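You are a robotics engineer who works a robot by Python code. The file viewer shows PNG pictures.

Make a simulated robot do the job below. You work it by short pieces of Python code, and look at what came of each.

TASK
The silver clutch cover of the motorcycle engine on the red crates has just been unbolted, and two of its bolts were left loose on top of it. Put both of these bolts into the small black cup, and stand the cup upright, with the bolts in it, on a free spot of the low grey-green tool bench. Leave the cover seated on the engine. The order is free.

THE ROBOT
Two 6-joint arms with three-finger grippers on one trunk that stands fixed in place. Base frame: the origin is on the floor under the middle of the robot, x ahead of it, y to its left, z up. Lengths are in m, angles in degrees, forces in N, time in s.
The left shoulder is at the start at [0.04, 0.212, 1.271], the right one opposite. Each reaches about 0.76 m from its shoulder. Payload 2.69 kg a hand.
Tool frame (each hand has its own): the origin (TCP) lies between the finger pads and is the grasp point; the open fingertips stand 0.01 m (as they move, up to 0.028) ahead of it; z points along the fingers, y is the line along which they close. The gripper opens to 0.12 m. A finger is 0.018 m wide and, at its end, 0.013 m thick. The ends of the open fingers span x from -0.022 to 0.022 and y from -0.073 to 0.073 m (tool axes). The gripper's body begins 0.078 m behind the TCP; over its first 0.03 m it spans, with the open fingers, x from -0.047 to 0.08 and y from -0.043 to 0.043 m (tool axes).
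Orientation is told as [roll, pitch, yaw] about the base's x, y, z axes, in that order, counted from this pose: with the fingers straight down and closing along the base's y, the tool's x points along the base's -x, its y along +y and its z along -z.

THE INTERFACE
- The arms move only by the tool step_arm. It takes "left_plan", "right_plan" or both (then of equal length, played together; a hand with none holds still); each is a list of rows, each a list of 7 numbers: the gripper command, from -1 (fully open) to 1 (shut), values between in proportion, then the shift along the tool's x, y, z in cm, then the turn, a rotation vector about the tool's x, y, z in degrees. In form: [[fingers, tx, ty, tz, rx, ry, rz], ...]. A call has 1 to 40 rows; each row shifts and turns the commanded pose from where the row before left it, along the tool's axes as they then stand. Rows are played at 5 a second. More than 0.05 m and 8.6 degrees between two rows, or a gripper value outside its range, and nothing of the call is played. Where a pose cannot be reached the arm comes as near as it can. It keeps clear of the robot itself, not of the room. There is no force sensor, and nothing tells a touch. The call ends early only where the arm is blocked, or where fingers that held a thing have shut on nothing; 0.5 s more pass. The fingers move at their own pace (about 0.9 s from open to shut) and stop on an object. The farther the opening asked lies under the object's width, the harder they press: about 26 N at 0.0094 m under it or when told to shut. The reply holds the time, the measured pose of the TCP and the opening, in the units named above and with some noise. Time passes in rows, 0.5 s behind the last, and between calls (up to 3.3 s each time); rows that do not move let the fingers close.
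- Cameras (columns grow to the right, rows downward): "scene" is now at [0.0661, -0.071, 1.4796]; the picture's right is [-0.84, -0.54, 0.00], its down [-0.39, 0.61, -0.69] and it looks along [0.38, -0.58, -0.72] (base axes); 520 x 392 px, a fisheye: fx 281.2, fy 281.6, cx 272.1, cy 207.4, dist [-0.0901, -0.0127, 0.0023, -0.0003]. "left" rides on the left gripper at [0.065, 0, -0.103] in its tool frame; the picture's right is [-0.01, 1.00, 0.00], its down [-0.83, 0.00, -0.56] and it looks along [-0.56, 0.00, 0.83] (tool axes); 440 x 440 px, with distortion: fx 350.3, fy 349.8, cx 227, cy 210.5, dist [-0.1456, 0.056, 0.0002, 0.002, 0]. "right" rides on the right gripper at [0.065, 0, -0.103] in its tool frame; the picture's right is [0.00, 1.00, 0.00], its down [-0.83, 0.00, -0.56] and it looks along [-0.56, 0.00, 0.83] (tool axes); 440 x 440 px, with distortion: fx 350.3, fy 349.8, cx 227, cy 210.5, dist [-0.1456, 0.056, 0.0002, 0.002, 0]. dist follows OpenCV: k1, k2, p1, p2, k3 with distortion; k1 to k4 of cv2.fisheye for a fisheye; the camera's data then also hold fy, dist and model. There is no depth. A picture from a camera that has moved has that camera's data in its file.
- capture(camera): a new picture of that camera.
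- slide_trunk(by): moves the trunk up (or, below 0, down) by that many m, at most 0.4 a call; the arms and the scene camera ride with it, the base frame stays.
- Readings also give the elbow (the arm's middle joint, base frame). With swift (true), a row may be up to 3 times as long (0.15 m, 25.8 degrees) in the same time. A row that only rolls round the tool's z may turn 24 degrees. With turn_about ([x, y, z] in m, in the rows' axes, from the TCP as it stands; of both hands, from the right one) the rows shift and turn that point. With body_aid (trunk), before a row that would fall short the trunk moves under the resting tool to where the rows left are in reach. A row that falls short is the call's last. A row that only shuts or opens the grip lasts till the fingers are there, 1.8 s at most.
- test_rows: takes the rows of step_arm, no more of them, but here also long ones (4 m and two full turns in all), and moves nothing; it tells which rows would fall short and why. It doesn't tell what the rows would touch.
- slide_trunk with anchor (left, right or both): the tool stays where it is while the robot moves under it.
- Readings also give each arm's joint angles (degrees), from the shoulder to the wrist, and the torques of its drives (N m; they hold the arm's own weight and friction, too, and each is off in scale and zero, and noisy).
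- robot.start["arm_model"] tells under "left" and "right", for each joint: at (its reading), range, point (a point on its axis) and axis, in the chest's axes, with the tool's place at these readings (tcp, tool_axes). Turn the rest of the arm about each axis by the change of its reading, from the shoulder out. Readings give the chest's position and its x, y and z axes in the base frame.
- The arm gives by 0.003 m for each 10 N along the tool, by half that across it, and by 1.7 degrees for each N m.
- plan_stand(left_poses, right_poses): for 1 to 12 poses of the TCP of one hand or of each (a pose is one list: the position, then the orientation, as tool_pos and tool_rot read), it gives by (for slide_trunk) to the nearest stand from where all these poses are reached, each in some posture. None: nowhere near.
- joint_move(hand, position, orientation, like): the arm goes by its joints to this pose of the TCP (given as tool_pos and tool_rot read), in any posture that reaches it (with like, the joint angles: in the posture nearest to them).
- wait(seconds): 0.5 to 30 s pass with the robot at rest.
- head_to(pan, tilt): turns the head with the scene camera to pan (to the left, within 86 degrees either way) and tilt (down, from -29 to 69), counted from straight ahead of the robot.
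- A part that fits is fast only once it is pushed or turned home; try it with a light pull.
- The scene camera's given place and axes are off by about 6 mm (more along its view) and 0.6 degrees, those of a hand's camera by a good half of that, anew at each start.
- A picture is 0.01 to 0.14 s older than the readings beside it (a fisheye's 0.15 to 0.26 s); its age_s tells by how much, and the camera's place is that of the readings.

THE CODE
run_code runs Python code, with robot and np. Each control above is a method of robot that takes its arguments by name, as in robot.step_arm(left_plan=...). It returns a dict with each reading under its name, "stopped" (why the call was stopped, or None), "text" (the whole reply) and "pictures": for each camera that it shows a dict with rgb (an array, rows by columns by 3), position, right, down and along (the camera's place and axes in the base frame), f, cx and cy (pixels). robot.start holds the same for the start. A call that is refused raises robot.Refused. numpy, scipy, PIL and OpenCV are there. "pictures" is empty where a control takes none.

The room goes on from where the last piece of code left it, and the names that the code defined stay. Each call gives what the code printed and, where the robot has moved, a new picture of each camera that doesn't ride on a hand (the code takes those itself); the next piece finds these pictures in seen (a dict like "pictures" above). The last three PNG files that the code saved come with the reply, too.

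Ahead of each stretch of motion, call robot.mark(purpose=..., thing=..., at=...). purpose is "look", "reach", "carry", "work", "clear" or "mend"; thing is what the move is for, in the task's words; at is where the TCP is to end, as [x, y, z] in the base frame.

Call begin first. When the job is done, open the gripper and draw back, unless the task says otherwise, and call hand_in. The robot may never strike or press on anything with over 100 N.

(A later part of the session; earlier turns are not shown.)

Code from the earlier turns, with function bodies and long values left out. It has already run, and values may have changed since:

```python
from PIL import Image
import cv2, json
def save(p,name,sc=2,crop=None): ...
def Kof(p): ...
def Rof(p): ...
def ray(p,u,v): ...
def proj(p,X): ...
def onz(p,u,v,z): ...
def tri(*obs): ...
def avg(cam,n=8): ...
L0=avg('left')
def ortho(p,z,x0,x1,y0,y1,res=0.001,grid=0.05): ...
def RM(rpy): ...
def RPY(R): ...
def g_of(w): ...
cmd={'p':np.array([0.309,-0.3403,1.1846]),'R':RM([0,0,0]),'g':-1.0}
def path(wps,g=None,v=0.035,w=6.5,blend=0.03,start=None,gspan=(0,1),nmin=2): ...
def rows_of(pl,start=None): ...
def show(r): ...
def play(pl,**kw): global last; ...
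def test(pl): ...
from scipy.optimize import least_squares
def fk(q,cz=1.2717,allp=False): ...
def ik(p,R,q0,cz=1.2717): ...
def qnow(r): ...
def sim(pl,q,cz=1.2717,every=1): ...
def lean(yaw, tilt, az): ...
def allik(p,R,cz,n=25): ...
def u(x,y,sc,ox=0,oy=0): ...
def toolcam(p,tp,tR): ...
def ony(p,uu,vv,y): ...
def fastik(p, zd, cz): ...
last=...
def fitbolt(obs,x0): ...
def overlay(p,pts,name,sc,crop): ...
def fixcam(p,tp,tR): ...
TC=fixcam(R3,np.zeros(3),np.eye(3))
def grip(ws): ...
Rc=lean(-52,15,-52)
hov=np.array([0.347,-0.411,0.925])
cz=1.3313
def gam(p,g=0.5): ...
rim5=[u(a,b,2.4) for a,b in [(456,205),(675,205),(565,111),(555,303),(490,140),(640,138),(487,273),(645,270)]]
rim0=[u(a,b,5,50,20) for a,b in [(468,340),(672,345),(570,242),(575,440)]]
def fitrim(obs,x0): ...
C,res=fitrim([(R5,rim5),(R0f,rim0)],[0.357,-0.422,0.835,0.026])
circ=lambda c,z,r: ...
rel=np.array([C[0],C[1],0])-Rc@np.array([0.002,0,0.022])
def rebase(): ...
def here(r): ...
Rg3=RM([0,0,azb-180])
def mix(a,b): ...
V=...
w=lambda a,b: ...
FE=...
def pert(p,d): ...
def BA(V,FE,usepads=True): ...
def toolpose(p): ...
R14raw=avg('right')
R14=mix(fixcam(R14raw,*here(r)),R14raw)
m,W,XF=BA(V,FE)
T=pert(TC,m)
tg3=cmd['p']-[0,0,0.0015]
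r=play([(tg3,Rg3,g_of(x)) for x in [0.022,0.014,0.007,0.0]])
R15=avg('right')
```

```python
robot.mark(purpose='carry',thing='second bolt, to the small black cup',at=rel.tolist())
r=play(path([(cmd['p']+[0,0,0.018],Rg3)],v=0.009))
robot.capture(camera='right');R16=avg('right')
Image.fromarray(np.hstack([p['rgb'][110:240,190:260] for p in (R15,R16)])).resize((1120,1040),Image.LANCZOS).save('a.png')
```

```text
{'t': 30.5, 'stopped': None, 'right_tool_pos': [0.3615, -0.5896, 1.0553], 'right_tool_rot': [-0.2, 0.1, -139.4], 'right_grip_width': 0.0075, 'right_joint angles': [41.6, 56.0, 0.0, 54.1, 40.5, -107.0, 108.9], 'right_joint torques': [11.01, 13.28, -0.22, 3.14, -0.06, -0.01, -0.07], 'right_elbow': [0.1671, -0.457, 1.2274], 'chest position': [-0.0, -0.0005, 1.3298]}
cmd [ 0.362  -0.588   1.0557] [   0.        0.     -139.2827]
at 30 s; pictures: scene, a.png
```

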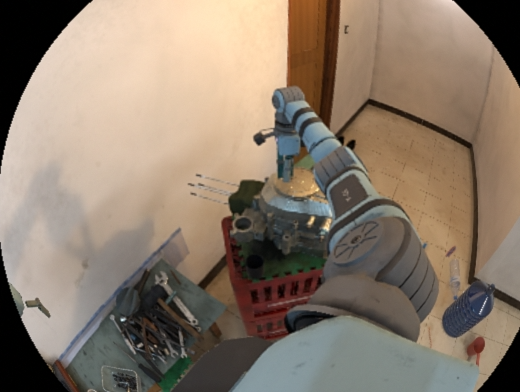

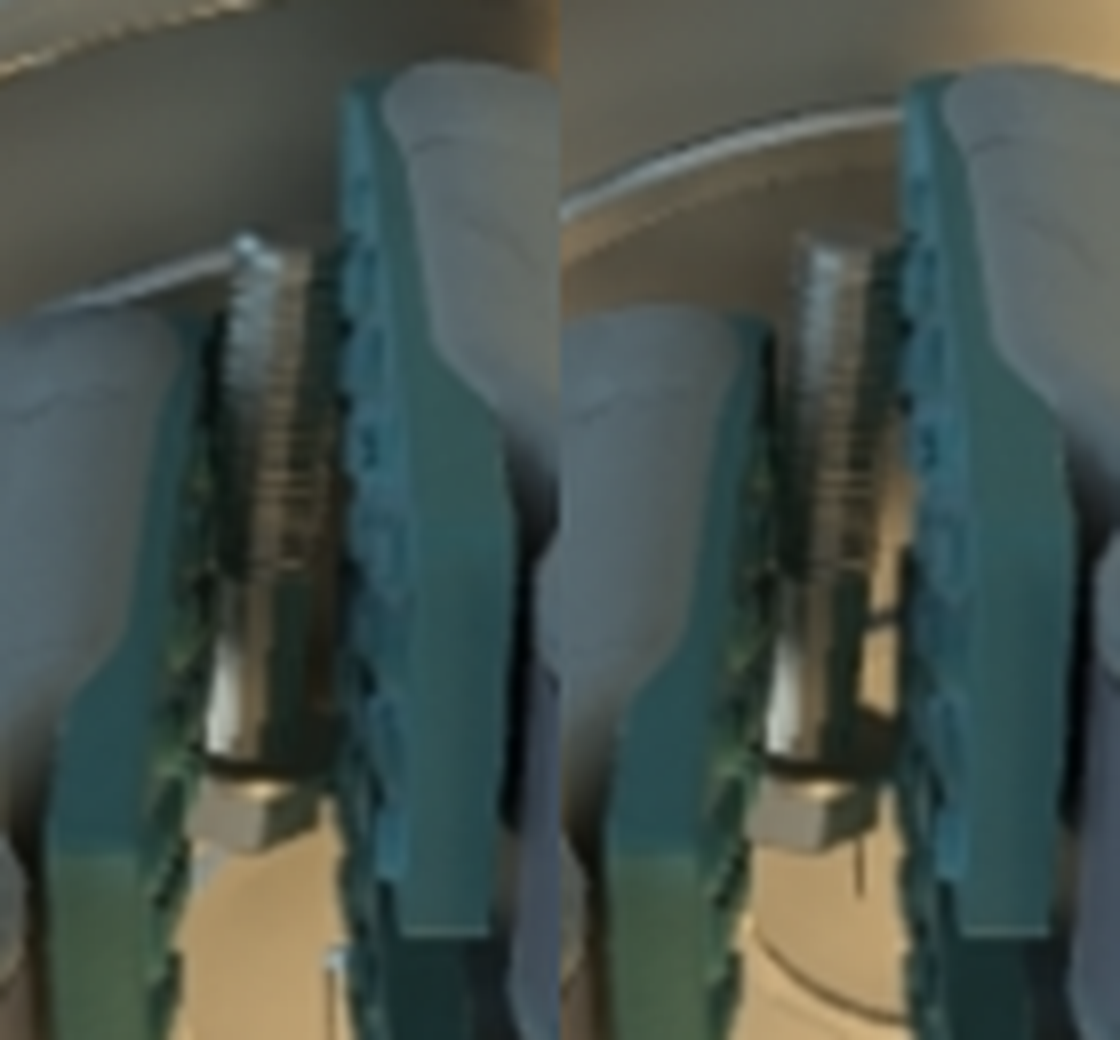

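```python
rel2=np.array([C[0],C[1],0])-Rc@np.array([-0.004,0,0.026]);rel2[2]=0.850
pl=path([([0.36,-0.54,1.068],lean(-112,8,-54)),([0.349,-0.43,1.045],lean(-65,14,-46)),(hov,Rc),(rel2,Rc)],v=0.028,blend=0.03)
sim(pl,qnow(last),cz,2)
t=robot.test_rows(right_plan=rows_of(pl))['text'];print(t,len(pl))
if t.startswith('every'):
    robot.mark(purpose='carry',thing='second bolt, to the small black cup',at=rel2.tolist())
    r=play(pl)
    robot.capture(camera='right');R17raw=avg('right');R17=mix(fixcam(R17raw,*here(r)),R17raw)
    overlay(gam(R17,0.6),circ(C,C[2],C[3]),'a.png',2.4,(0,0,440,440))
```

```text
0 [ 0.3618 -0.5832  1.0569] [  38.   57.   59.   43. -107.  109.] 0.0 elbow [ 0.161 -0.457  1.223]
2 [ 0.3613 -0.5708  1.0601] [  33.   58.   68.   47. -107.  109.] 0.0 elbow [ 0.146 -0.462  1.217]
4 [ 0.3606 -0.5551  1.0641] [  27.   61.   77.   52. -106.  107.] 0.0 elbow [ 0.13  -0.467  1.216]
6 [ 0.3594 -0.5351  1.0661] [  21.   63.   87.   55. -104.  105.] 0.0 elbow [ 0.114 -0.473  1.217]
8 [ 0.3568 -0.5084  1.0614] [  16.   63.   96.   56. -103.  101.] 0.0 elbow [ 0.103 -0.474  1.213]
10 [ 0.3539 -0.4794  1.0553] [  13.   62.  104.   55. -104.   96.] 0.0 elbow [ 0.097 -0.471  1.205]
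12 [ 0.351  -0.45    1.0492] [  11.   59.  111.   52. -105.   89.] 0.0 elbow [ 0.095 -0.464  1.19 ]
14 [ 0.3488 -0.4281  1.027 ] [   8.   54.  115.   46. -106.   80.] 0.0 elbow [ 0.092 -0.449  1.164]
16 [ 0.3479 -0.4195  0.9785] [   5.   46.  112.   36. -103.   70.] 0.0 elbow [ 0.084 -0.422  1.13 ]
18 [ 0.3478 -0.4133  0.9328] [  2.  39. 106.  27. -98.  61.] 0.0 elbow [ 0.077 -0.395  1.104]
20 [ 0.3515 -0.4134  0.8934] [  2.  34.  99.  22. -91.  56.] 0.0 elbow [ 0.077 -0.374  1.088]
22 [ 0.356  -0.4158  0.8621] [  3.  30.  92.  19. -85.  53.] 0.0 elbow [ 0.081 -0.36   1.08 ]
23 [ 0.3577 -0.4167  0.85  ] [  4.  29.  89.  17. -83.  52.] 0.0 elbow [ 0.083 -0.355  1.078]
every row is in reach 24
{'t': 35.6, 'stopped': None, 'right_tool_pos': [0.3587, -0.4156, 0.8491], 'right_tool_rot': [-0.1, -14.7, -51.8], 'right_grip_width': 0.0075, 'right_joint angles': [3.6, 29.2, 0.0, 88.6, 17.6, -83.2, 51.6], 'right_joint torques': [7.69, 10.01, -0.12, 3.89, -0.35, 0.23, 0.02], 'right_elbow': [0.0835, -0.3568, 1.0766], 'chest position': [0.0002, -0.0006, 1.3298]}
cmd [ 0.3577 -0.4167  0.85  ] [ -0. -15. -52.]
at 36 s; pictures: scene, a.png
```

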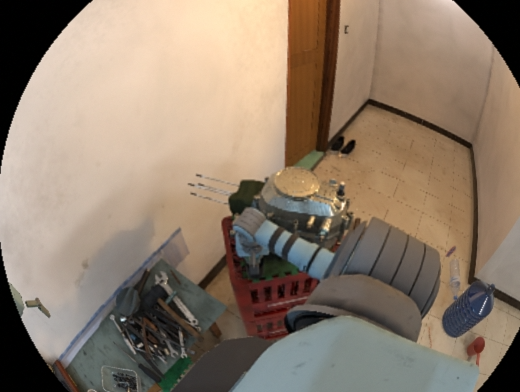

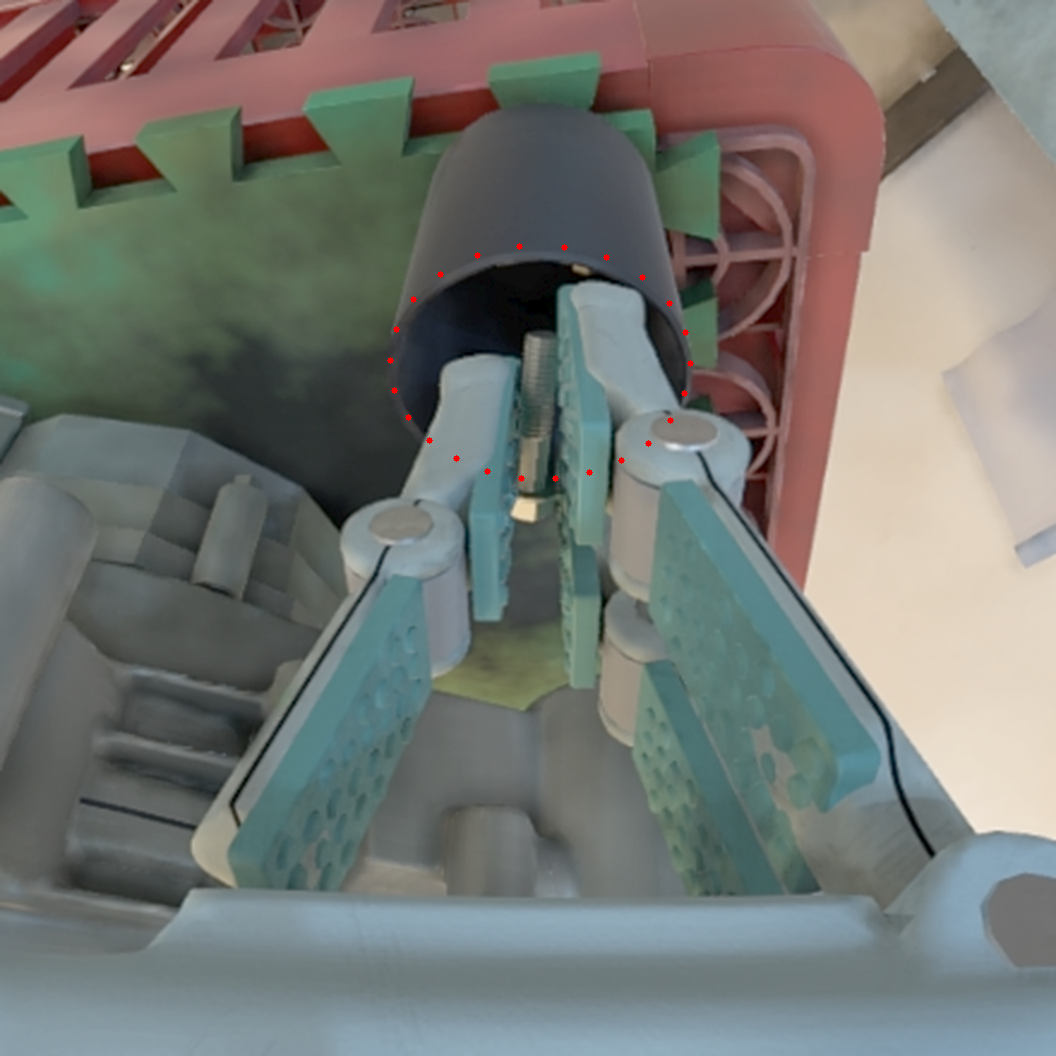

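```python
rim17=[w(a,b) for a,b in [(389,365),(694,365),(542,250),(440,279),(642,283),(409,426)]]
rim7=[u(a,b,4,120,0) for a,b in [(177,535),(440,340),(430,762),(300,728),(280,382),(610,388),(690,490)]]
C17=pert(R17,m)
C2,res=fitrim([(W[5],rim5),(W[0],rim0),(C17,rim17),(W[6],rim7)],C);print(C2,res)
tp,tR=toolpose(C17)
Wc=np.array([onz(C17,a,b,C2[2])[:2] for a,b in rim17]);s=least_squares(lambda x:np.linalg.norm(Wc-x[:2],axis=1)-x[2],[0.35,-0.42,0.026]);print(s.x,tp)
for px,zt in [((540,335),0.026),((528,517),0.0235)]:
    e=onz(T,*w(*px),zt);E=tp+tR@e;print(e,E,np.linalg.norm(E[:2]-s.x[:2]))
```

```text
[ 0.3637 -0.4237  0.8136  0.0281] [-0.5  0.6 -0.9 -0.5 -1.3 -0.8 -1.4 -0.4  0.4 -0.8 -1.5  0.1 -0.7  1.4
 -0.1 -0.5 -0.5 -0.2  1.8  0.9  0.5  0.3  1.9  0.4 -1.1]
[ 0.3642 -0.4238  0.0283] [ 0.3582 -0.4161  0.8495]
[ 0.0138 -0.0001  0.026 ] [ 0.3539 -0.4108  0.8208] 0.01658413502241649
[-0.0214 -0.0022  0.0235] [ 0.3729 -0.4384  0.8322] 0.016971731120100243
at 36 s; pictures: none, as the robot has not moved
```

```python
robot.mark(purpose='clear',thing='second bolt, in the small black cup',at=rel2.tolist())
r=grip([0.02,0.08])
R18=avg('right');save(gam(R18,0.55),'a.png',2.4)
```

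```text
{'t': 36.8, 'stopped': None, 'right_tool_pos': [0.3587, -0.4165, 0.8521], 'right_tool_rot': [-0.1, -14.7, -51.8], 'right_grip_width': 0.0796, 'right_joint angles': [3.6, 29.5, 0.0, 88.8, 17.8, -83.3, 51.6], 'right_joint torques': [7.88, 9.86, -0.2, 3.64, -0.3, 0.25, -0.03], 'right_elbow': [0.0836, -0.3556, 1.0787], 'chest position': [-0.0, -0.0004, 1.3298]}
cmd [ 0.3577 -0.4167  0.85  ] [ -0. -15. -52.]
at 37 s; pictures: scene, a.png
```

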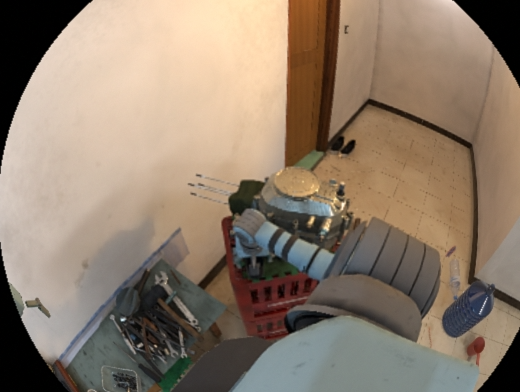

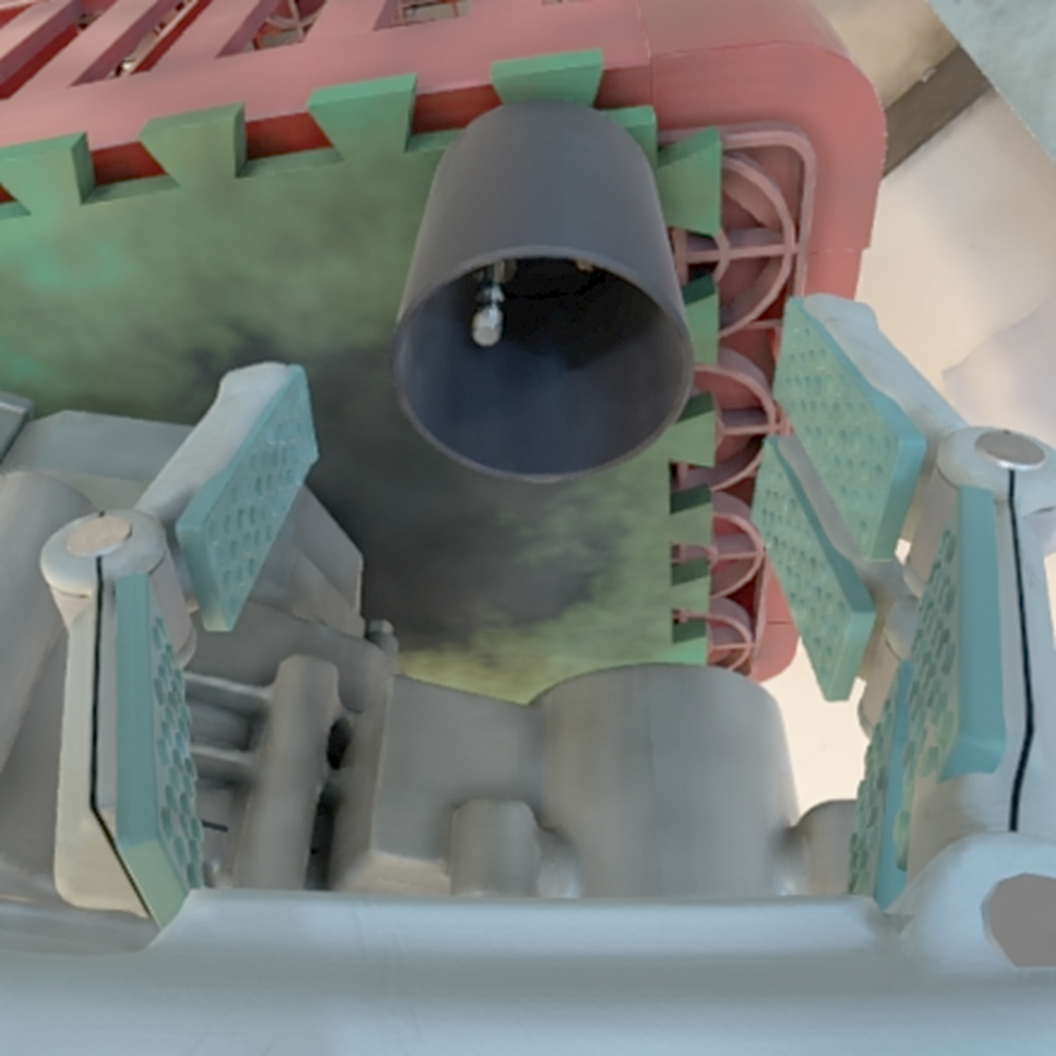

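```python
gc=np.array([0.3632,-0.4228,0.813])
pl=path([(gc,Rc)],v=0.014)
t=robot.test_rows(right_plan=rows_of(pl))['text'];print(t,len(pl))
robot.mark(purpose='reach',thing='small black cup',at=gc.tolist())
r=play(pl)
robot.capture(camera='right');R19raw=avg('right');R19=mix(fixcam(R19raw,*here(r)),R19raw);save(gam(R19,0.55),'a.png',2)
if not r['stopped'] and np.linalg.norm(np.array(r['right_tool_pos'])-gc)<0.004:
    r=grip([0.066,0.056,0.048])
    R20raw=avg('right');R20=mix(fixcam(R20raw,*here(r)),R20raw);save(gam(R20,0.55),'b.png',2)
```

```text
every row is in reach 4
{'t': 38.0, 'stopped': None, 'right_tool_pos': [0.3623, -0.4225, 0.8133], 'right_tool_rot': [-0.1, -14.7, -51.8], 'right_grip_width': 0.0796, 'right_joint angles': [6.0, 26.6, 0.0, 77.4, 15.6, -74.8, 48.1], 'right_joint torques': [8.0, 8.98, -0.14, 4.12, -0.34, 0.22, 0.06], 'right_elbow': [0.0936, -0.3435, 1.0722], 'chest position': [0.0001, -0.0004, 1.3298]}
cmd [ 0.3632 -0.4228  0.813 ] [ -0. -15. -52.]
{'t': 39.4, 'stopped': None, 'right_tool_pos': [0.3626, -0.4225, 0.8132], 'right_tool_rot': [-0.1, -14.7, -51.8], 'right_grip_width': 0.0571, 'right_joint angles': [6.0, 26.6, 0.0, 77.5, 15.5, -74.9, 48.1], 'right_joint torques': [8.58, 8.97, -0.18, 3.9, -0.17, 0.18, -0.02], 'right_elbow': [0.0936, -0.3435, 1.0722], 'chest position': [-0.0001, -0.0004, 1.3298]}
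cmd [ 0.3632 -0.4228  0.813 ] [ -0. -15. -52.]
at 39 s; pictures: scene, a.png, b.png
```

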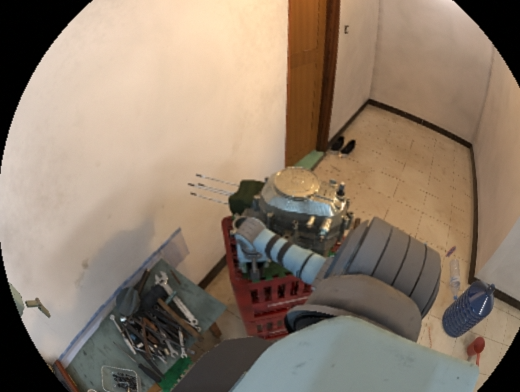

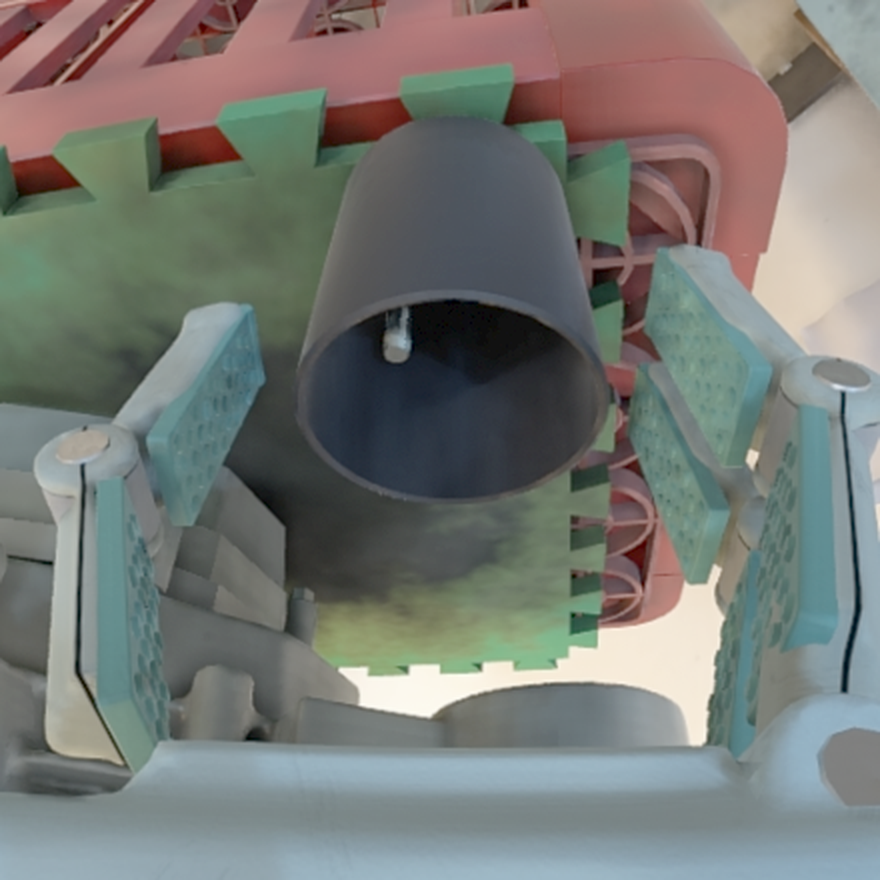

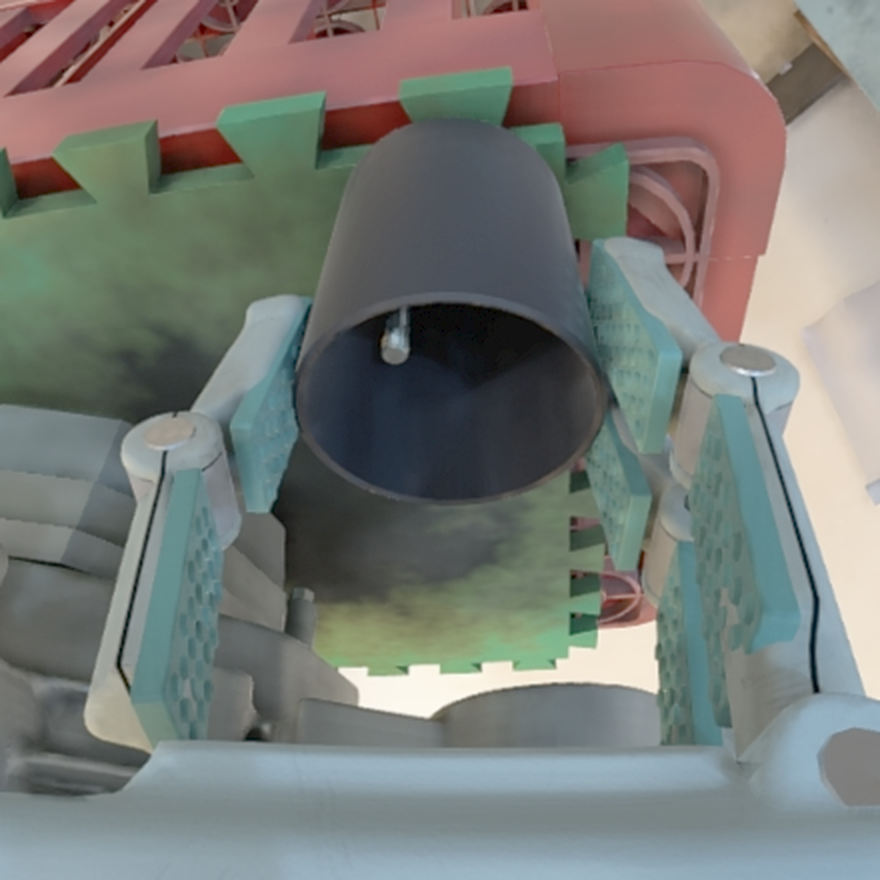

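```python
Rp=lean(-12,15,-12)
hb=np.array([0.522,-0.273,0.845])
pl=path([(gc+[-0.002,0.004,0.04],Rc),([0.41,-0.33,0.865],lean(-35,15,-35)),(hb,Rp)],v=0.028,blend=0.03)
sim(pl,qnow(last),cz,2)
t=robot.test_rows(right_plan=rows_of(pl))['text'];print(t,len(pl))
if t.startswith('every'):
    robot.mark(purpose='carry',thing='small black cup with both bolts, to the tool bench',at=[0.522,-0.273,0.61])
    r=play(pl)
    robot.capture(camera='right');R21raw=avg('right');R21=mix(fixcam(R21raw,*here(r)),R21raw);save(gam(R21,0.7),'a.png',2.4)
    L21=avg('left');S21=avg('scene');save(S21,'b.png',3.5,(40,150,360,392))
```

```text
0 [ 0.3626 -0.4215  0.8256] [  5.  27.  81.  16. -77.  49.] 0.0 elbow [ 0.092 -0.347  1.075]
2 [ 0.3677 -0.4077  0.8505] [  5.  27.  88.  16. -83.  49.] 0.0 elbow [ 0.091 -0.347  1.075]
4 [ 0.388  -0.37    0.8596] [  8.  22.  90.  12. -87.  42.] 0.0 elbow [ 0.106 -0.32   1.066]
6 [ 0.417  -0.3299  0.8626] [ 13.  15.  87.   7. -87.  33.] 0.0 elbow [ 0.13  -0.287  1.061]
8 [ 0.4587 -0.3052  0.8563] [ 21.  10.  75.   4. -82.  22.] 0.0 elbow [ 0.167 -0.265  1.071]
10 [ 0.4962 -0.2861  0.8496] [ 29.   8.  61.   3. -76.  14.] 0.0 elbow [ 0.203 -0.251  1.09 ]
12 [ 0.522 -0.273  0.845] [ 36.   6.  48.   3. -69.   9.] 0.0 elbow [ 0.232 -0.242  1.111]
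every row is in reach 13
{'t': 42.5, 'stopped': None, 'right_tool_pos': [0.5219, -0.2731, 0.8455], 'right_tool_rot': [0.2, -15.0, -12.3], 'right_grip_width': 0.0565, 'right_joint angles': [35.3, 6.1, 0.0, 49.1, 2.9, -69.7, 8.7], 'right_joint torques': [14.58, 2.98, -0.17, 4.43, 0.08, 0.27, 0.05], 'right_elbow': [0.2311, -0.2411, 1.107], 'chest position': [0.0004, -0.0004, 1.3298]}
cmd [ 0.522 -0.273  0.845] [ -0. -15. -12.]
at 42 s; pictures: scene, a.png, b.png
```

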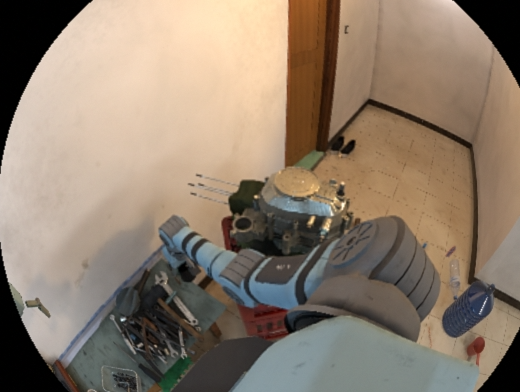

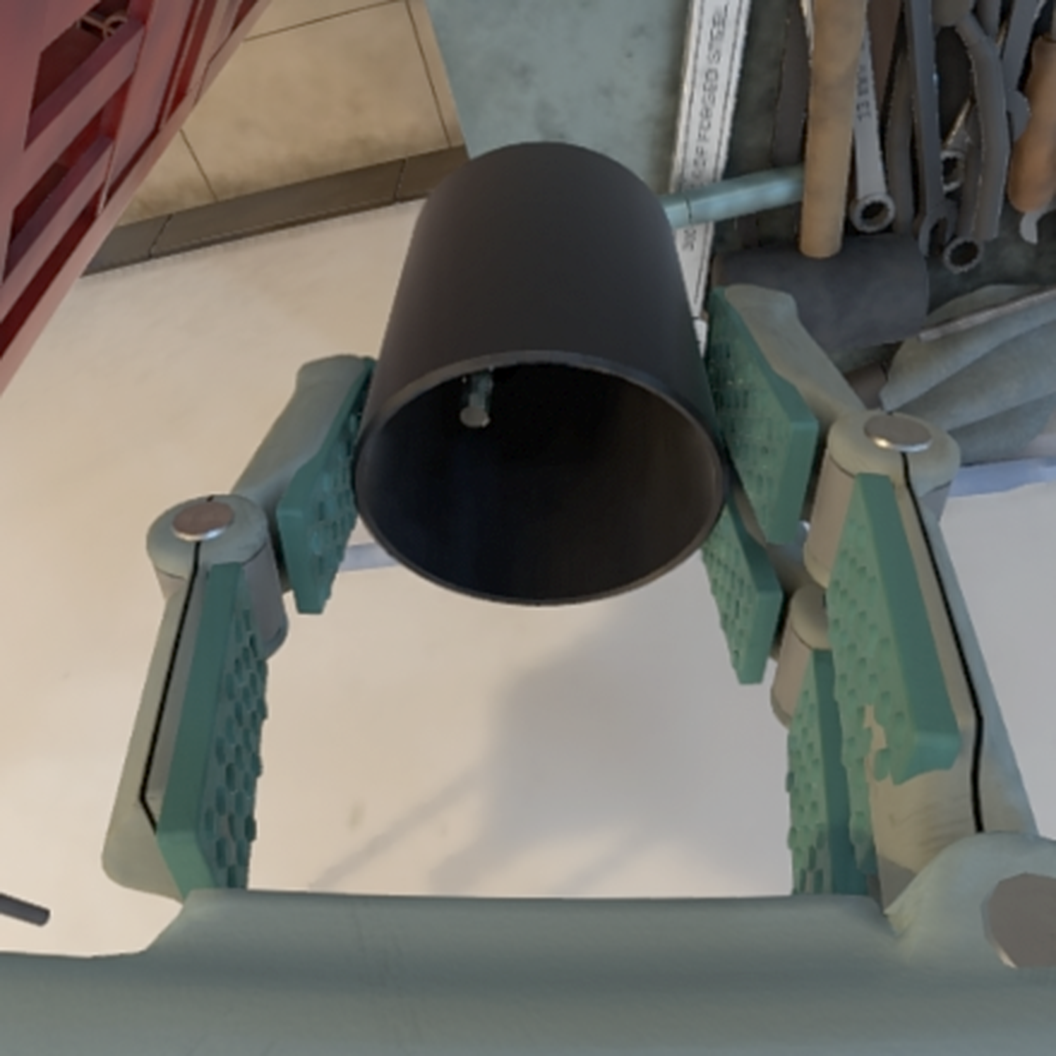

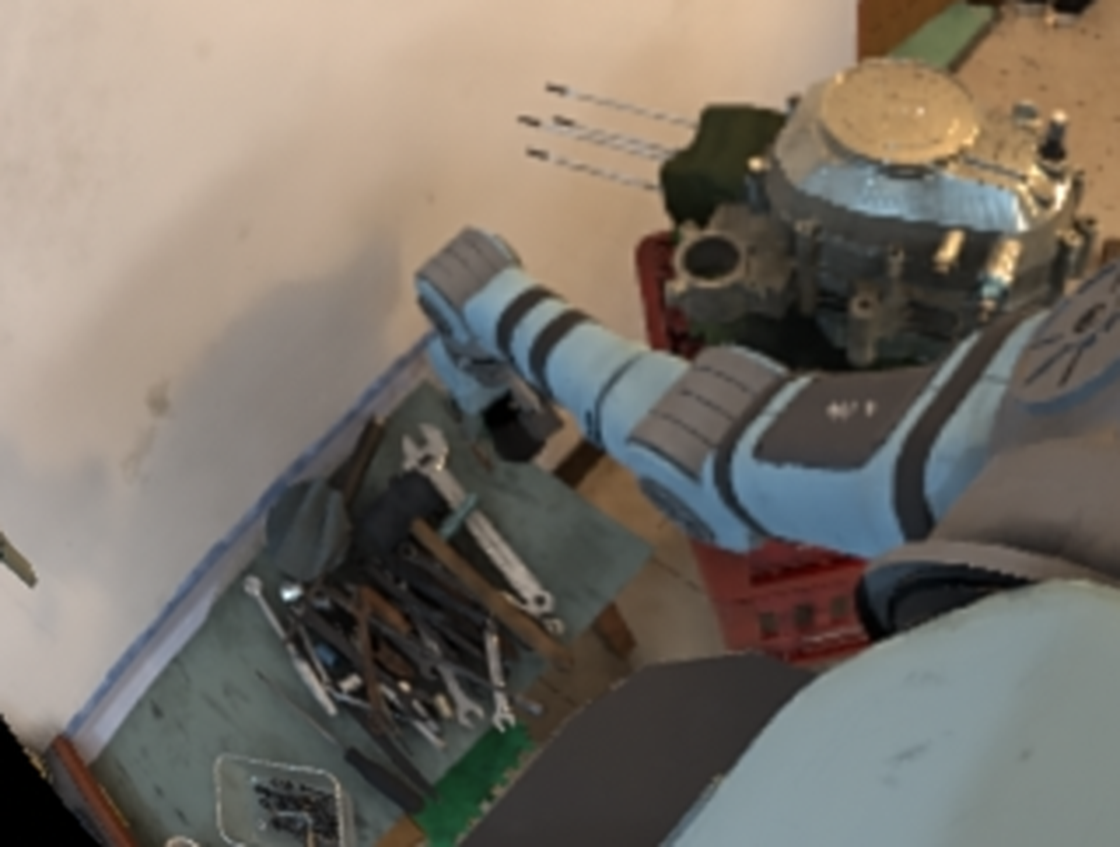

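```python
V[17]=R17;V[19]=mix(R19,R20);V[21]=R21
h=lambda a,b:u(a,b,2)
FE['tooth'].update({17:w(719,238),19:h(626,246)})
FE['toothU']={5:w(696,51),6:w(733,96),17:w(716,132),19:h(627,141)}
FE['t2']={5:w(464,7),6:w(421,38),17:w(413,77),19:h(326,89)}
FE['t3']={5:w(330,30),6:w(241,69),17:w(241,108),19:h(157,117)}
FE['t4']={5:w(203,53),6:w(77,100),17:w(83,136)}
FE['ring1']={0:h(620,375),21:w(873,214)}
FE['ring2']={0:h(656,398),21:w(962,255)}
FE.pop('end',None)
m,W,XF=BA(V,FE);T=pert(TC,m)
print(toolpose(W[19])[0],toolpose(W[21])[0])
print('ring1',tri((W[0],*h(620,375)),(W[21],*w(873,214)),(L0,*h(64,223))),'ring2',tri((W[0],*h(656,398)),(W[21],*w(962,255)),(L0,*h(128,257))))
ims=[ortho(p,0.54,0.42,0.72,-0.36,-0.12,0.0005) for p in (W[0],W[21])]
Image.fromarray(np.hstack(ims)).save('a.png')
for z in np.arange(0.50,0.58,0.008):
    a=ortho(W[0],z,0.57,0.62,-0.32,-0.245,0.0005,0).astype(float).mean(2);b=ortho(W[21],z,0.57,0.62,-0.32,-0.245,0.0005,0).astype(float).mean(2)
    b=cv2.GaussianBlur(b,(0,0),3);a-=cv2.GaussianBlur(a,(0,0),15);b-=cv2.GaussianBlur(b,(0,0),15)
    print(round(z,3),round(np.corrcoef(a.ravel(),b.ravel())[0,1],3))
for c in [1.13,1.1,1.07,1.04]:
    print(c,[ik(np.array([0.53,-0.273,z]),Rp,qnow(last),c) for z in (0.6,0.72)])
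```

```text
mount [ 0.0004 -0.0014 -0.0035 -0.0046  0.0025 -0.0017] [0.0005 0.0006 0.0009 0.0029 0.0032 0.0025] cost 20.347717223190493
hex [ 0.3396 -0.6197  1.0101] [0.0005 0.0007 0.0012]
shaft [ 0.2129 -0.6536  1.036 ] [0.001  0.0012 0.0016]
holeA [ 0.4389 -0.5497  0.9495] [0.0012 0.0009 0.0022]
boss2 [ 0.364  -0.5116  0.9476] [0.0005 0.0006 0.0013]
boss [ 0.2976 -0.4983  0.903 ] [0.0005 0.0007 0.0013]
lying [ 0.3508 -0.5981  1.0153] [0.0005 0.0007 0.0012]
ear3 [ 0.4767 -0.4942  0.8943] [0.0017 0.001  0.0029]
ear1 [ 0.3923 -0.4744  0.893 ] [0.001  0.0011 0.0015]
b1top [ 0.3161 -0.6289  1.0435] [0.0006 0.0016 0.0024]
b1foot [ 0.3158 -0.6276  1.0129] [0.0007 0.0022 0.004 ]
b2top [ 0.3853 -0.6413  1.0429] [0.001  0.0013 0.0019]
j1 [ 0.3806 -0.6393  1.0118] [0.0015 0.0024 0.0041]
j2 [ 0.3561 -0.6264  1.0121] [0.0008 0.0015 0.003 ]
tooth [ 0.4048 -0.4035  0.7459] [0.0015 0.0011 0.003 ]
holeB [ 0.4583 -0.6378  0.9538] [0.0022 0.0044 0.0094]
holeC [ 0.2883 -0.5264  0.9474] [0.0006 0.0006 0.0014]
screw [ 0.3988 -0.6604  1.0095] [0.0008 0.0036 0.0046]
hexa [ 0.3456 -0.6139  1.0114] [0.002  0.0021 0.0043]
toothU [ 0.3876 -0.3861  0.7368] [0.0019 0.0012 0.0043]
t2 [ 0.323  -0.4198  0.7392] [0.0008 0.0018 0.0044]
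t3 [ 0.2938 -0.4508  0.7382] [0.0007 0.002  0.0037]
t4 [ 0.2643 -0.4807  0.7387] [0.001  0.0026 0.004 ]
ring1 [ 0.6874 -0.1254  0.5255] [0.0309 0.0152 0.0504]
ring2 [ 0.7179 -0.0754  0.5319] [0.0168 0.0102 0.0248]
[ 0.3623 -0.4228  0.8137] [ 0.521  -0.2724  0.8453]
ring1 (array([ 0.6667, -0.1344,  0.5565]), [0.0024, 0.0012, 0.0033]) ring2 (array([ 0.7013, -0.0838,  0.5536]), [0.0024, 0.0016, 0.0032])
0.5 0.186
0.508 0.405
0.516 0.257
0.524 0.304
0.532 0.327
0.54 0.269
0.548 0.207
0.556 0.105
0.564 0.036
0.572 -0.036
1.13 [(array([ 48.3353,   5.2374,  12.0027,   1.7866, -45.2613,   7.4545]), np.float64(0.00466842973970014)), (array([ 36.4515,   6.7229,  64.8973,   3.1675, -86.6823,   8.9292]), np.float64(7.678497827192323e-15))]
1.1 [(array([ 40.1381,   5.6149,  36.355 ,   2.2561, -61.8153,   8.1268]), np.float64(1.353986602105624e-14)), (array([ 37.4531,   7.0557,  70.2595,   3.4294, -93.042 ,   9.0573]), np.float64(2.017219125512631e-12))]
1.07 [(array([ 37.1838,   5.9984,  49.2774,   2.5901, -71.7929,   8.5007]), np.float64(7.609711345405717e-16)), (array([ 39.1137,   7.3568,  74.5092,   3.6617, -98.9458,   9.1333]), np.float64(1.1979254616431358e-10))]
1.04 [(array([ 36.2596,   6.3681,  58.122 ,   2.8868, -79.7161,   8.7483]), np.float64(6.607543511720021e-11)), (array([  41.3414,    7.6159,   77.8049,    3.8477, -104.4609,    9.1511]), np.float64(5.323172819648018e-16))]
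at 42 s; pictures: a.png
```

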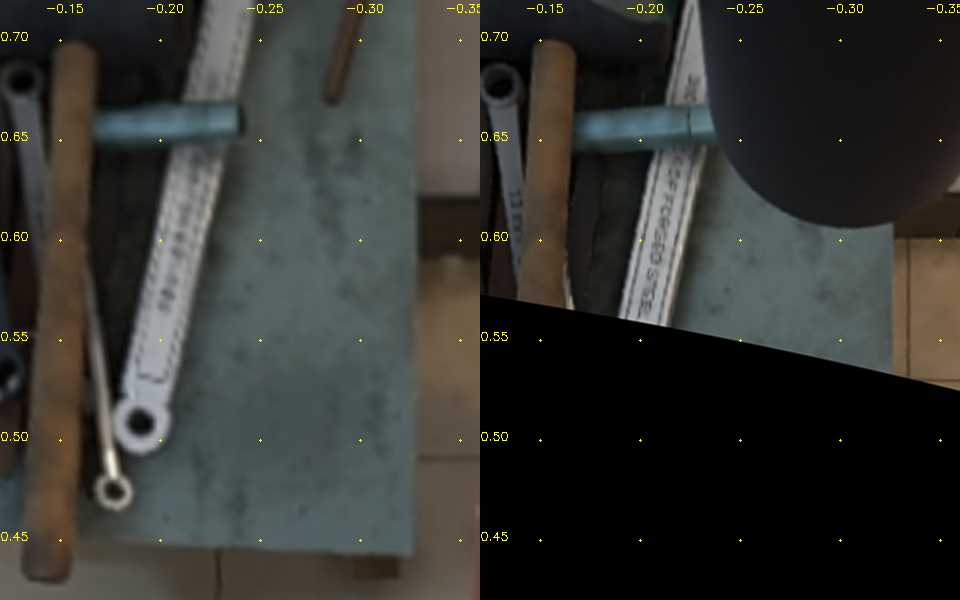

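```python
robot.mark(purpose='carry',thing='small black cup with both bolts, to the tool bench',at=[0.522,-0.268,0.615])
r=robot.slide_trunk(by=-0.175);show(r);last=r;print(r['left_tool_pos'])
cmd['p']=cmd['p']+[0,0,-0.175]
robot.capture(camera='right');R22raw=avg('right');R22=mix(fixcam(R22raw,*here(r)),R22raw);save(gam(R22,0.7),'a.png',2.4)
L22=avg('left');S22=avg('scene');save(S22,'b.png',3.5,(40,150,360,392));save(L22,'c.png',2)
```

```text
{'t': 45.2, 'stopped': None, 'right_tool_pos': [0.5215, -0.2739, 0.6711], 'right_tool_rot': [0.2, -14.9, -12.0], 'right_grip_width': 0.0565, 'right_joint angles': [35.3, 6.2, 0.0, 49.0, 3.1, -69.7, 8.2], 'right_joint torques': [14.33, 1.56, -0.1, 4.51, -0.06, 0.33, 0.01], 'right_elbow': [0.2276, -0.2458, 0.9327], 'chest position': [0.0001, 0.0, 1.1562]}
[0.5513, 0.2119, 0.921]
at 45 s; pictures: scene, a.png, b.png, c.png
```

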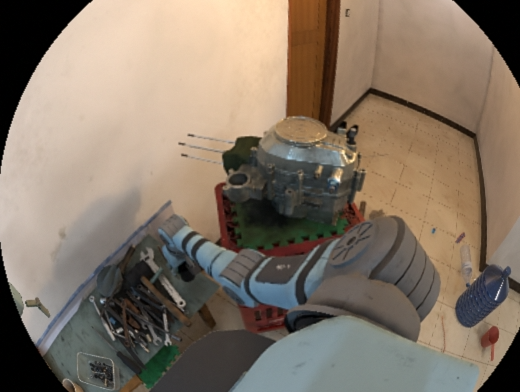

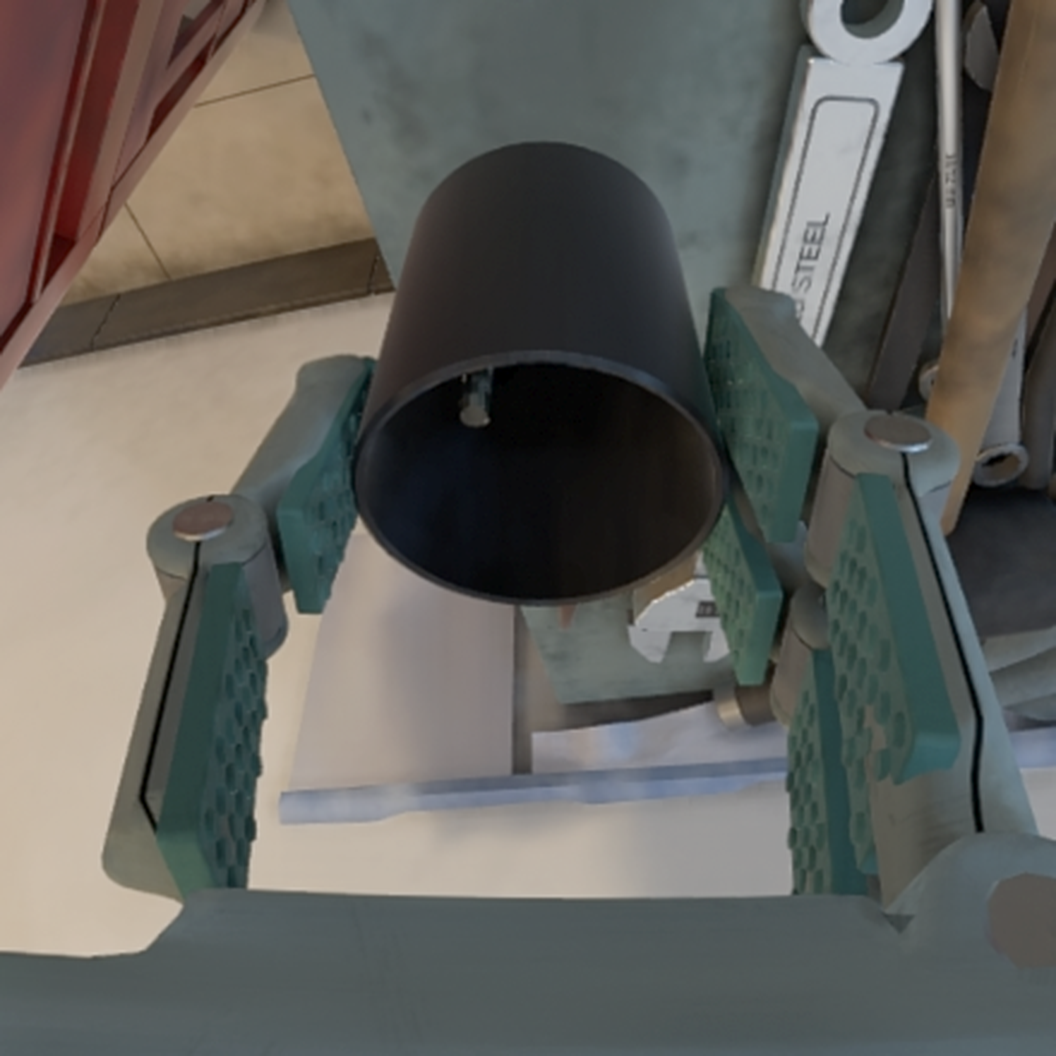

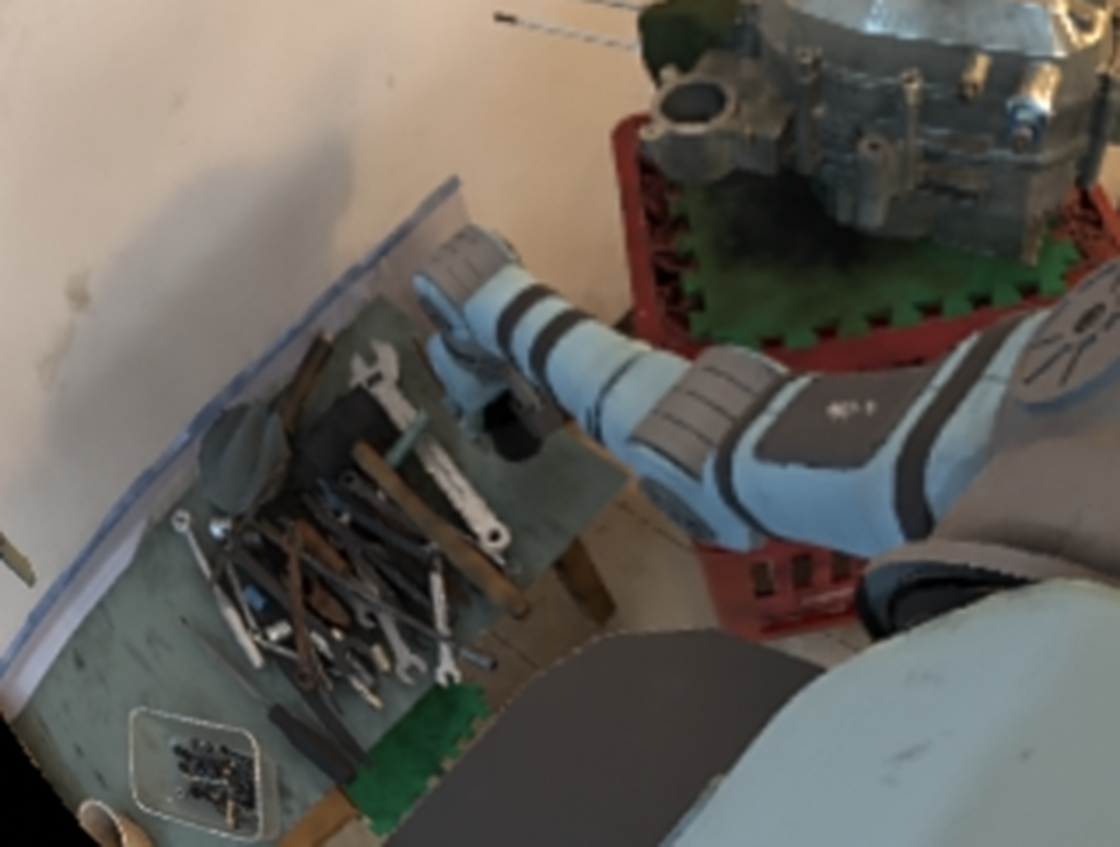

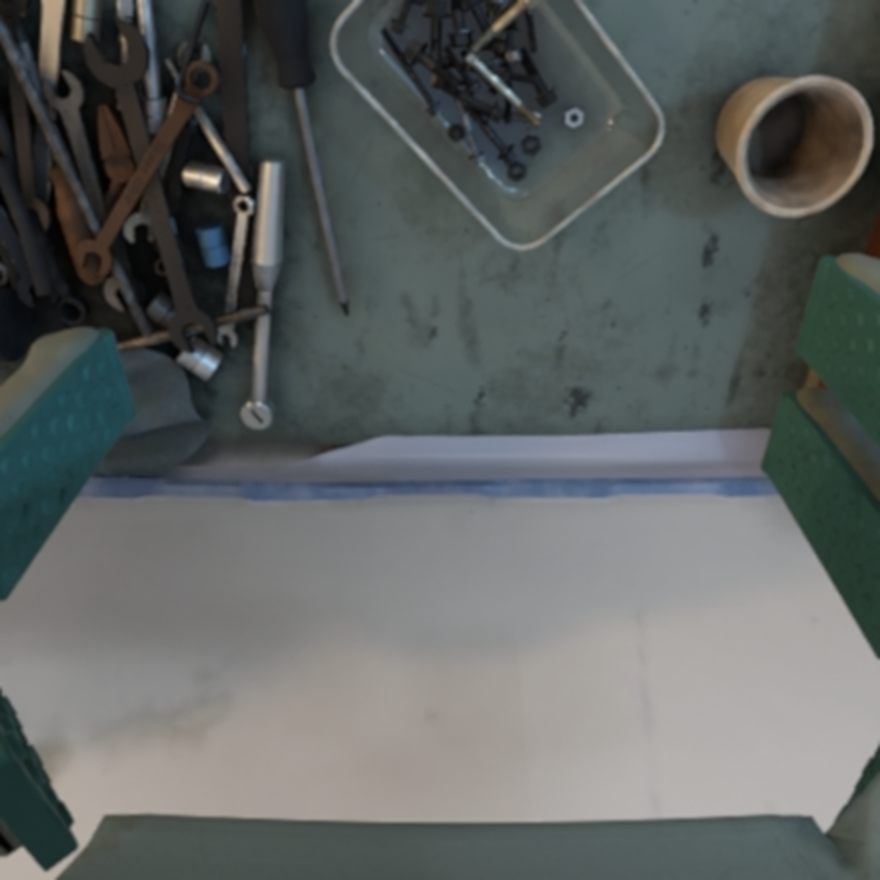

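```python
V[22]=R22
FE['ring1'][22]=w(999,465)
FE['farcorner']={0:h(461,477),22:w(563,703)}
FE['wrenchhole']={0:h(586,241),22:w(871,4)}
FE['punchtip']={0:h(474,426),22:w(565,628)}
FE['tape']={0:h(338,505),22:w(281,824)}
import io,contextlib
buf=io.StringIO()
with contextlib.redirect_stdout(buf): m,W,XF=BA(V,FE)
T=pert(TC,m);print('\n'.join(buf.getvalue().splitlines()[:1]+buf.getvalue().splitlines()[-10:]))
def hp(p,z,box,res,bl):
    a=ortho(p,z,*box,res,0).astype(np.float32).mean(2)
    if bl:a=cv2.GaussianBlur(a,(0,0),bl)
    return a-cv2.GaussianBlur(a,(0,0),12)
def scale(p,q,z,box,res,bl):
    a=hp(p,z,box,res,0);b=hp(q,z,box,res,bl)
    try:
        cc,M=cv2.findTransformECC(a,b,np.eye(2,3,dtype=np.float32),cv2.MOTION_AFFINE,(3,200,1e-7),None,3)
        return round(np.corrcoef(a.ravel(),b.ravel())[0,1],3),round(cc,3),M.ravel()
    except Exception as e: return None
print(L21['position'],L22['position'])
for z in [0.52,0.53,0.54,0.55,0.56]:
    print(z,'L',scale(L21,L22,z,(0.68,0.82,0.15,0.42),0.001,0.8))
for z in [0.52,0.53,0.535,0.54,0.545,0.55,0.56]:
    print(z,'R',scale(W[0],W[22],z,(0.5,0.535,-0.32,-0.215),0.0005,2.5))
Image.fromarray(np.hstack([ortho(p,0.54,0.42,0.86,-0.36,-0.12,0.0005) for p in (W[0],W[22])])).save('a.png')
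# cup silhouette in the tool frame
print(toolpose(W[22]))
```

```text
mount [ 0.0004 -0.0015 -0.0034 -0.0055  0.0022 -0.0013] [0.0005 0.0006 0.0009 0.0028 0.0032 0.0024] cost 21.863526782262582
toothU [ 0.388  -0.3864  0.7362] [0.0019 0.0011 0.0042]
t2 [ 0.3232 -0.4201  0.7388] [0.0008 0.0018 0.0044]
t3 [ 0.2939 -0.4511  0.7378] [0.0007 0.002  0.0036]
t4 [ 0.2644 -0.481   0.7384] [0.001  0.0026 0.004 ]
ring1 [ 0.6758 -0.1321  0.5462] [0.0031 0.002  0.0035]
ring2 [ 0.7136 -0.0793  0.5402] [0.0113 0.0069 0.0165]
farcorner [ 0.8504 -0.3286  0.5304] [0.0039 0.0019 0.0035]
wrenchhole [ 0.5037 -0.1935  0.5503] [0.0056 0.0045 0.0156]
punchtip [ 0.758  -0.3111  0.5406] [0.0035 0.0016 0.0033]
tape [ 0.8517 -0.4908  0.5902] [0.0032 0.0023 0.003 ]
[0.4874 0.2116 1.1978] [0.486  0.2113 1.0228]
0.52 L (np.float64(0.737), 0.987, array([ 1.0112, -0.0023, -2.0113,  0.0023,  1.0052, -4.744 ],
      dtype=float32))
0.53 L (np.float64(0.87), 0.988, array([ 1.0062, -0.0025, -0.9187,  0.002 ,  1.0019, -3.0593],
      dtype=float32))
0.54 L (np.float64(0.903), 0.97, array([ 1.0011, -0.0018,  0.1116,  0.0003,  0.9985, -1.1791],
      dtype=float32))
0.55 L (np.float64(0.979), 0.994, array([ 0.9953, -0.0022,  1.3641,  0.0021,  0.9957,  0.3471],
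      dtype=float32))
0.56 L (np.float64(0.835), 0.991, array([ 0.9895, -0.0022,  2.5691,  0.0021,  0.9892,  2.3551],
      dtype=float32))
0.52 R None
0.53 R (np.float64(0.212), 0.329, array([   1.3968,  -24.32  ,  853.4153,    1.7892,    4.3675, -254.5529],
      dtype=float32))
0.535 R None
0.54 R None
0.545 R None
0.55 R None
0.56 R None
(array([ 0.5209, -0.2738,  0.6703]), array([[-0.9459,  0.2039,  0.2522],
       [ 0.198 ,  0.979 , -0.049 ],
       [-0.2569,  0.0036, -0.9664]]))
at 45 s; pictures: a.png
```

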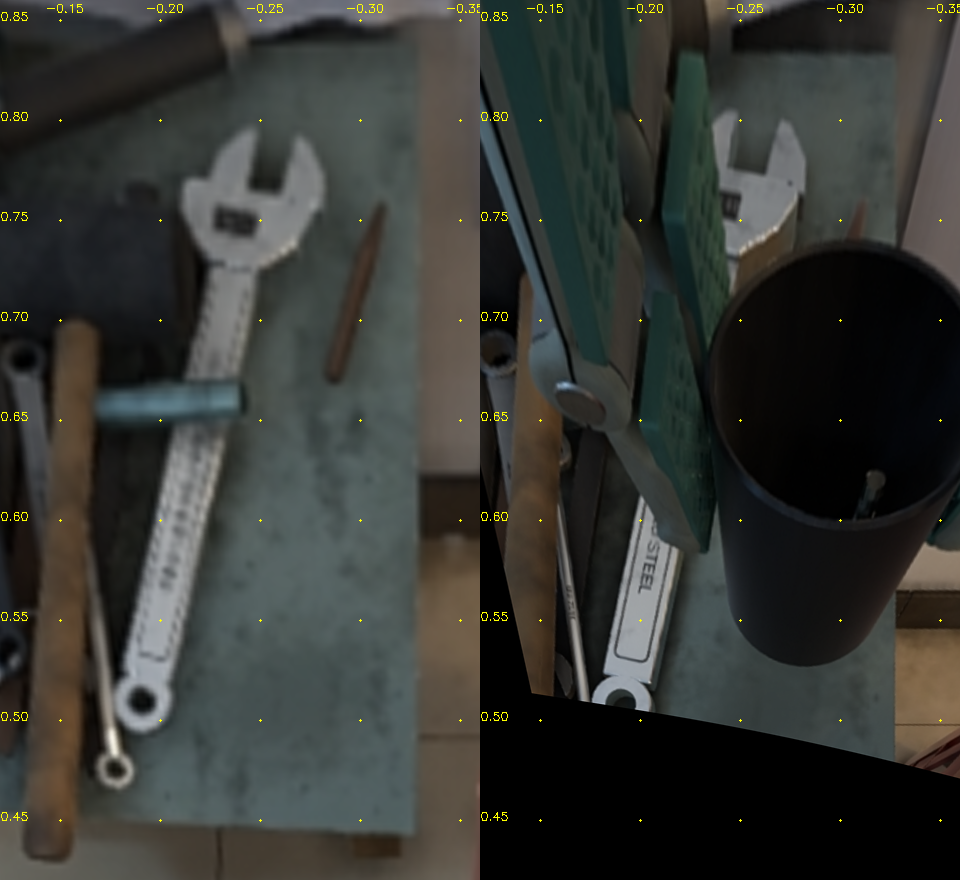

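```python
pp=np.array([0.521,-0.269,0.612])
robot.mark(purpose='carry',thing='small black cup with both bolts, to the tool bench',at=pp.tolist())
r=robot.slide_trunk(by=-0.042);show(r);last=r
cmd['p']=cmd['p']+[0,0,-0.042]
robot.capture(camera='right');R23raw=avg('right');R23=mix(fixcam(R23raw,*here(r)),R23raw)
pl=path([(pp+[0,0,0.009],Rp),(pp,Rp)],v=0.005,blend=0.003)
t=robot.test_rows(right_plan=rows_of(pl))['text'];print(t,len(pl))
if t.startswith('every'):
    r=play(pl)
    robot.capture(camera='right');R24raw=avg('right');R24=mix(fixcam(R24raw,*here(r)),R24raw);save(gam(R23,0.7),'a.png',2.4);save(gam(R24,0.7),'b.png',2.4)
```

```text
{'t': 46.3, 'stopped': None, 'right_tool_pos': [0.5224, -0.2736, 0.6285], 'right_tool_rot': [0.2, -15.0, -12.0], 'right_grip_width': 0.0565, 'right_joint angles': [35.4, 6.2, 0.0, 49.0, 3.1, -69.8, 8.2], 'right_joint torques': [14.47, 2.25, -0.18, 4.26, -0.03, 0.36, 0.01], 'right_elbow': [0.2317, -0.2433, 0.8933], 'chest position': [0.0007, -0.0005, 1.1129]}
every row is in reach 5
{'t': 47.7, 'stopped': None, 'right_tool_pos': [0.5207, -0.2695, 0.6126], 'right_tool_rot': [0.2, -14.9, -11.9], 'right_grip_width': 0.0565, 'right_joint angles': [36.4, 5.5, 0.0, 43.2, 2.5, -65.0, 8.4], 'right_joint torques': [14.43, 1.48, -0.17, 4.53, -0.05, 0.26, 0.03], 'right_elbow': [0.2354, -0.2427, 0.8982], 'chest position': [0.001, -0.0005, 1.1129]}
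cmd [ 0.521 -0.269  0.612] [ -0. -15. -12.]
at 48 s; pictures: scene, a.png, b.png
```

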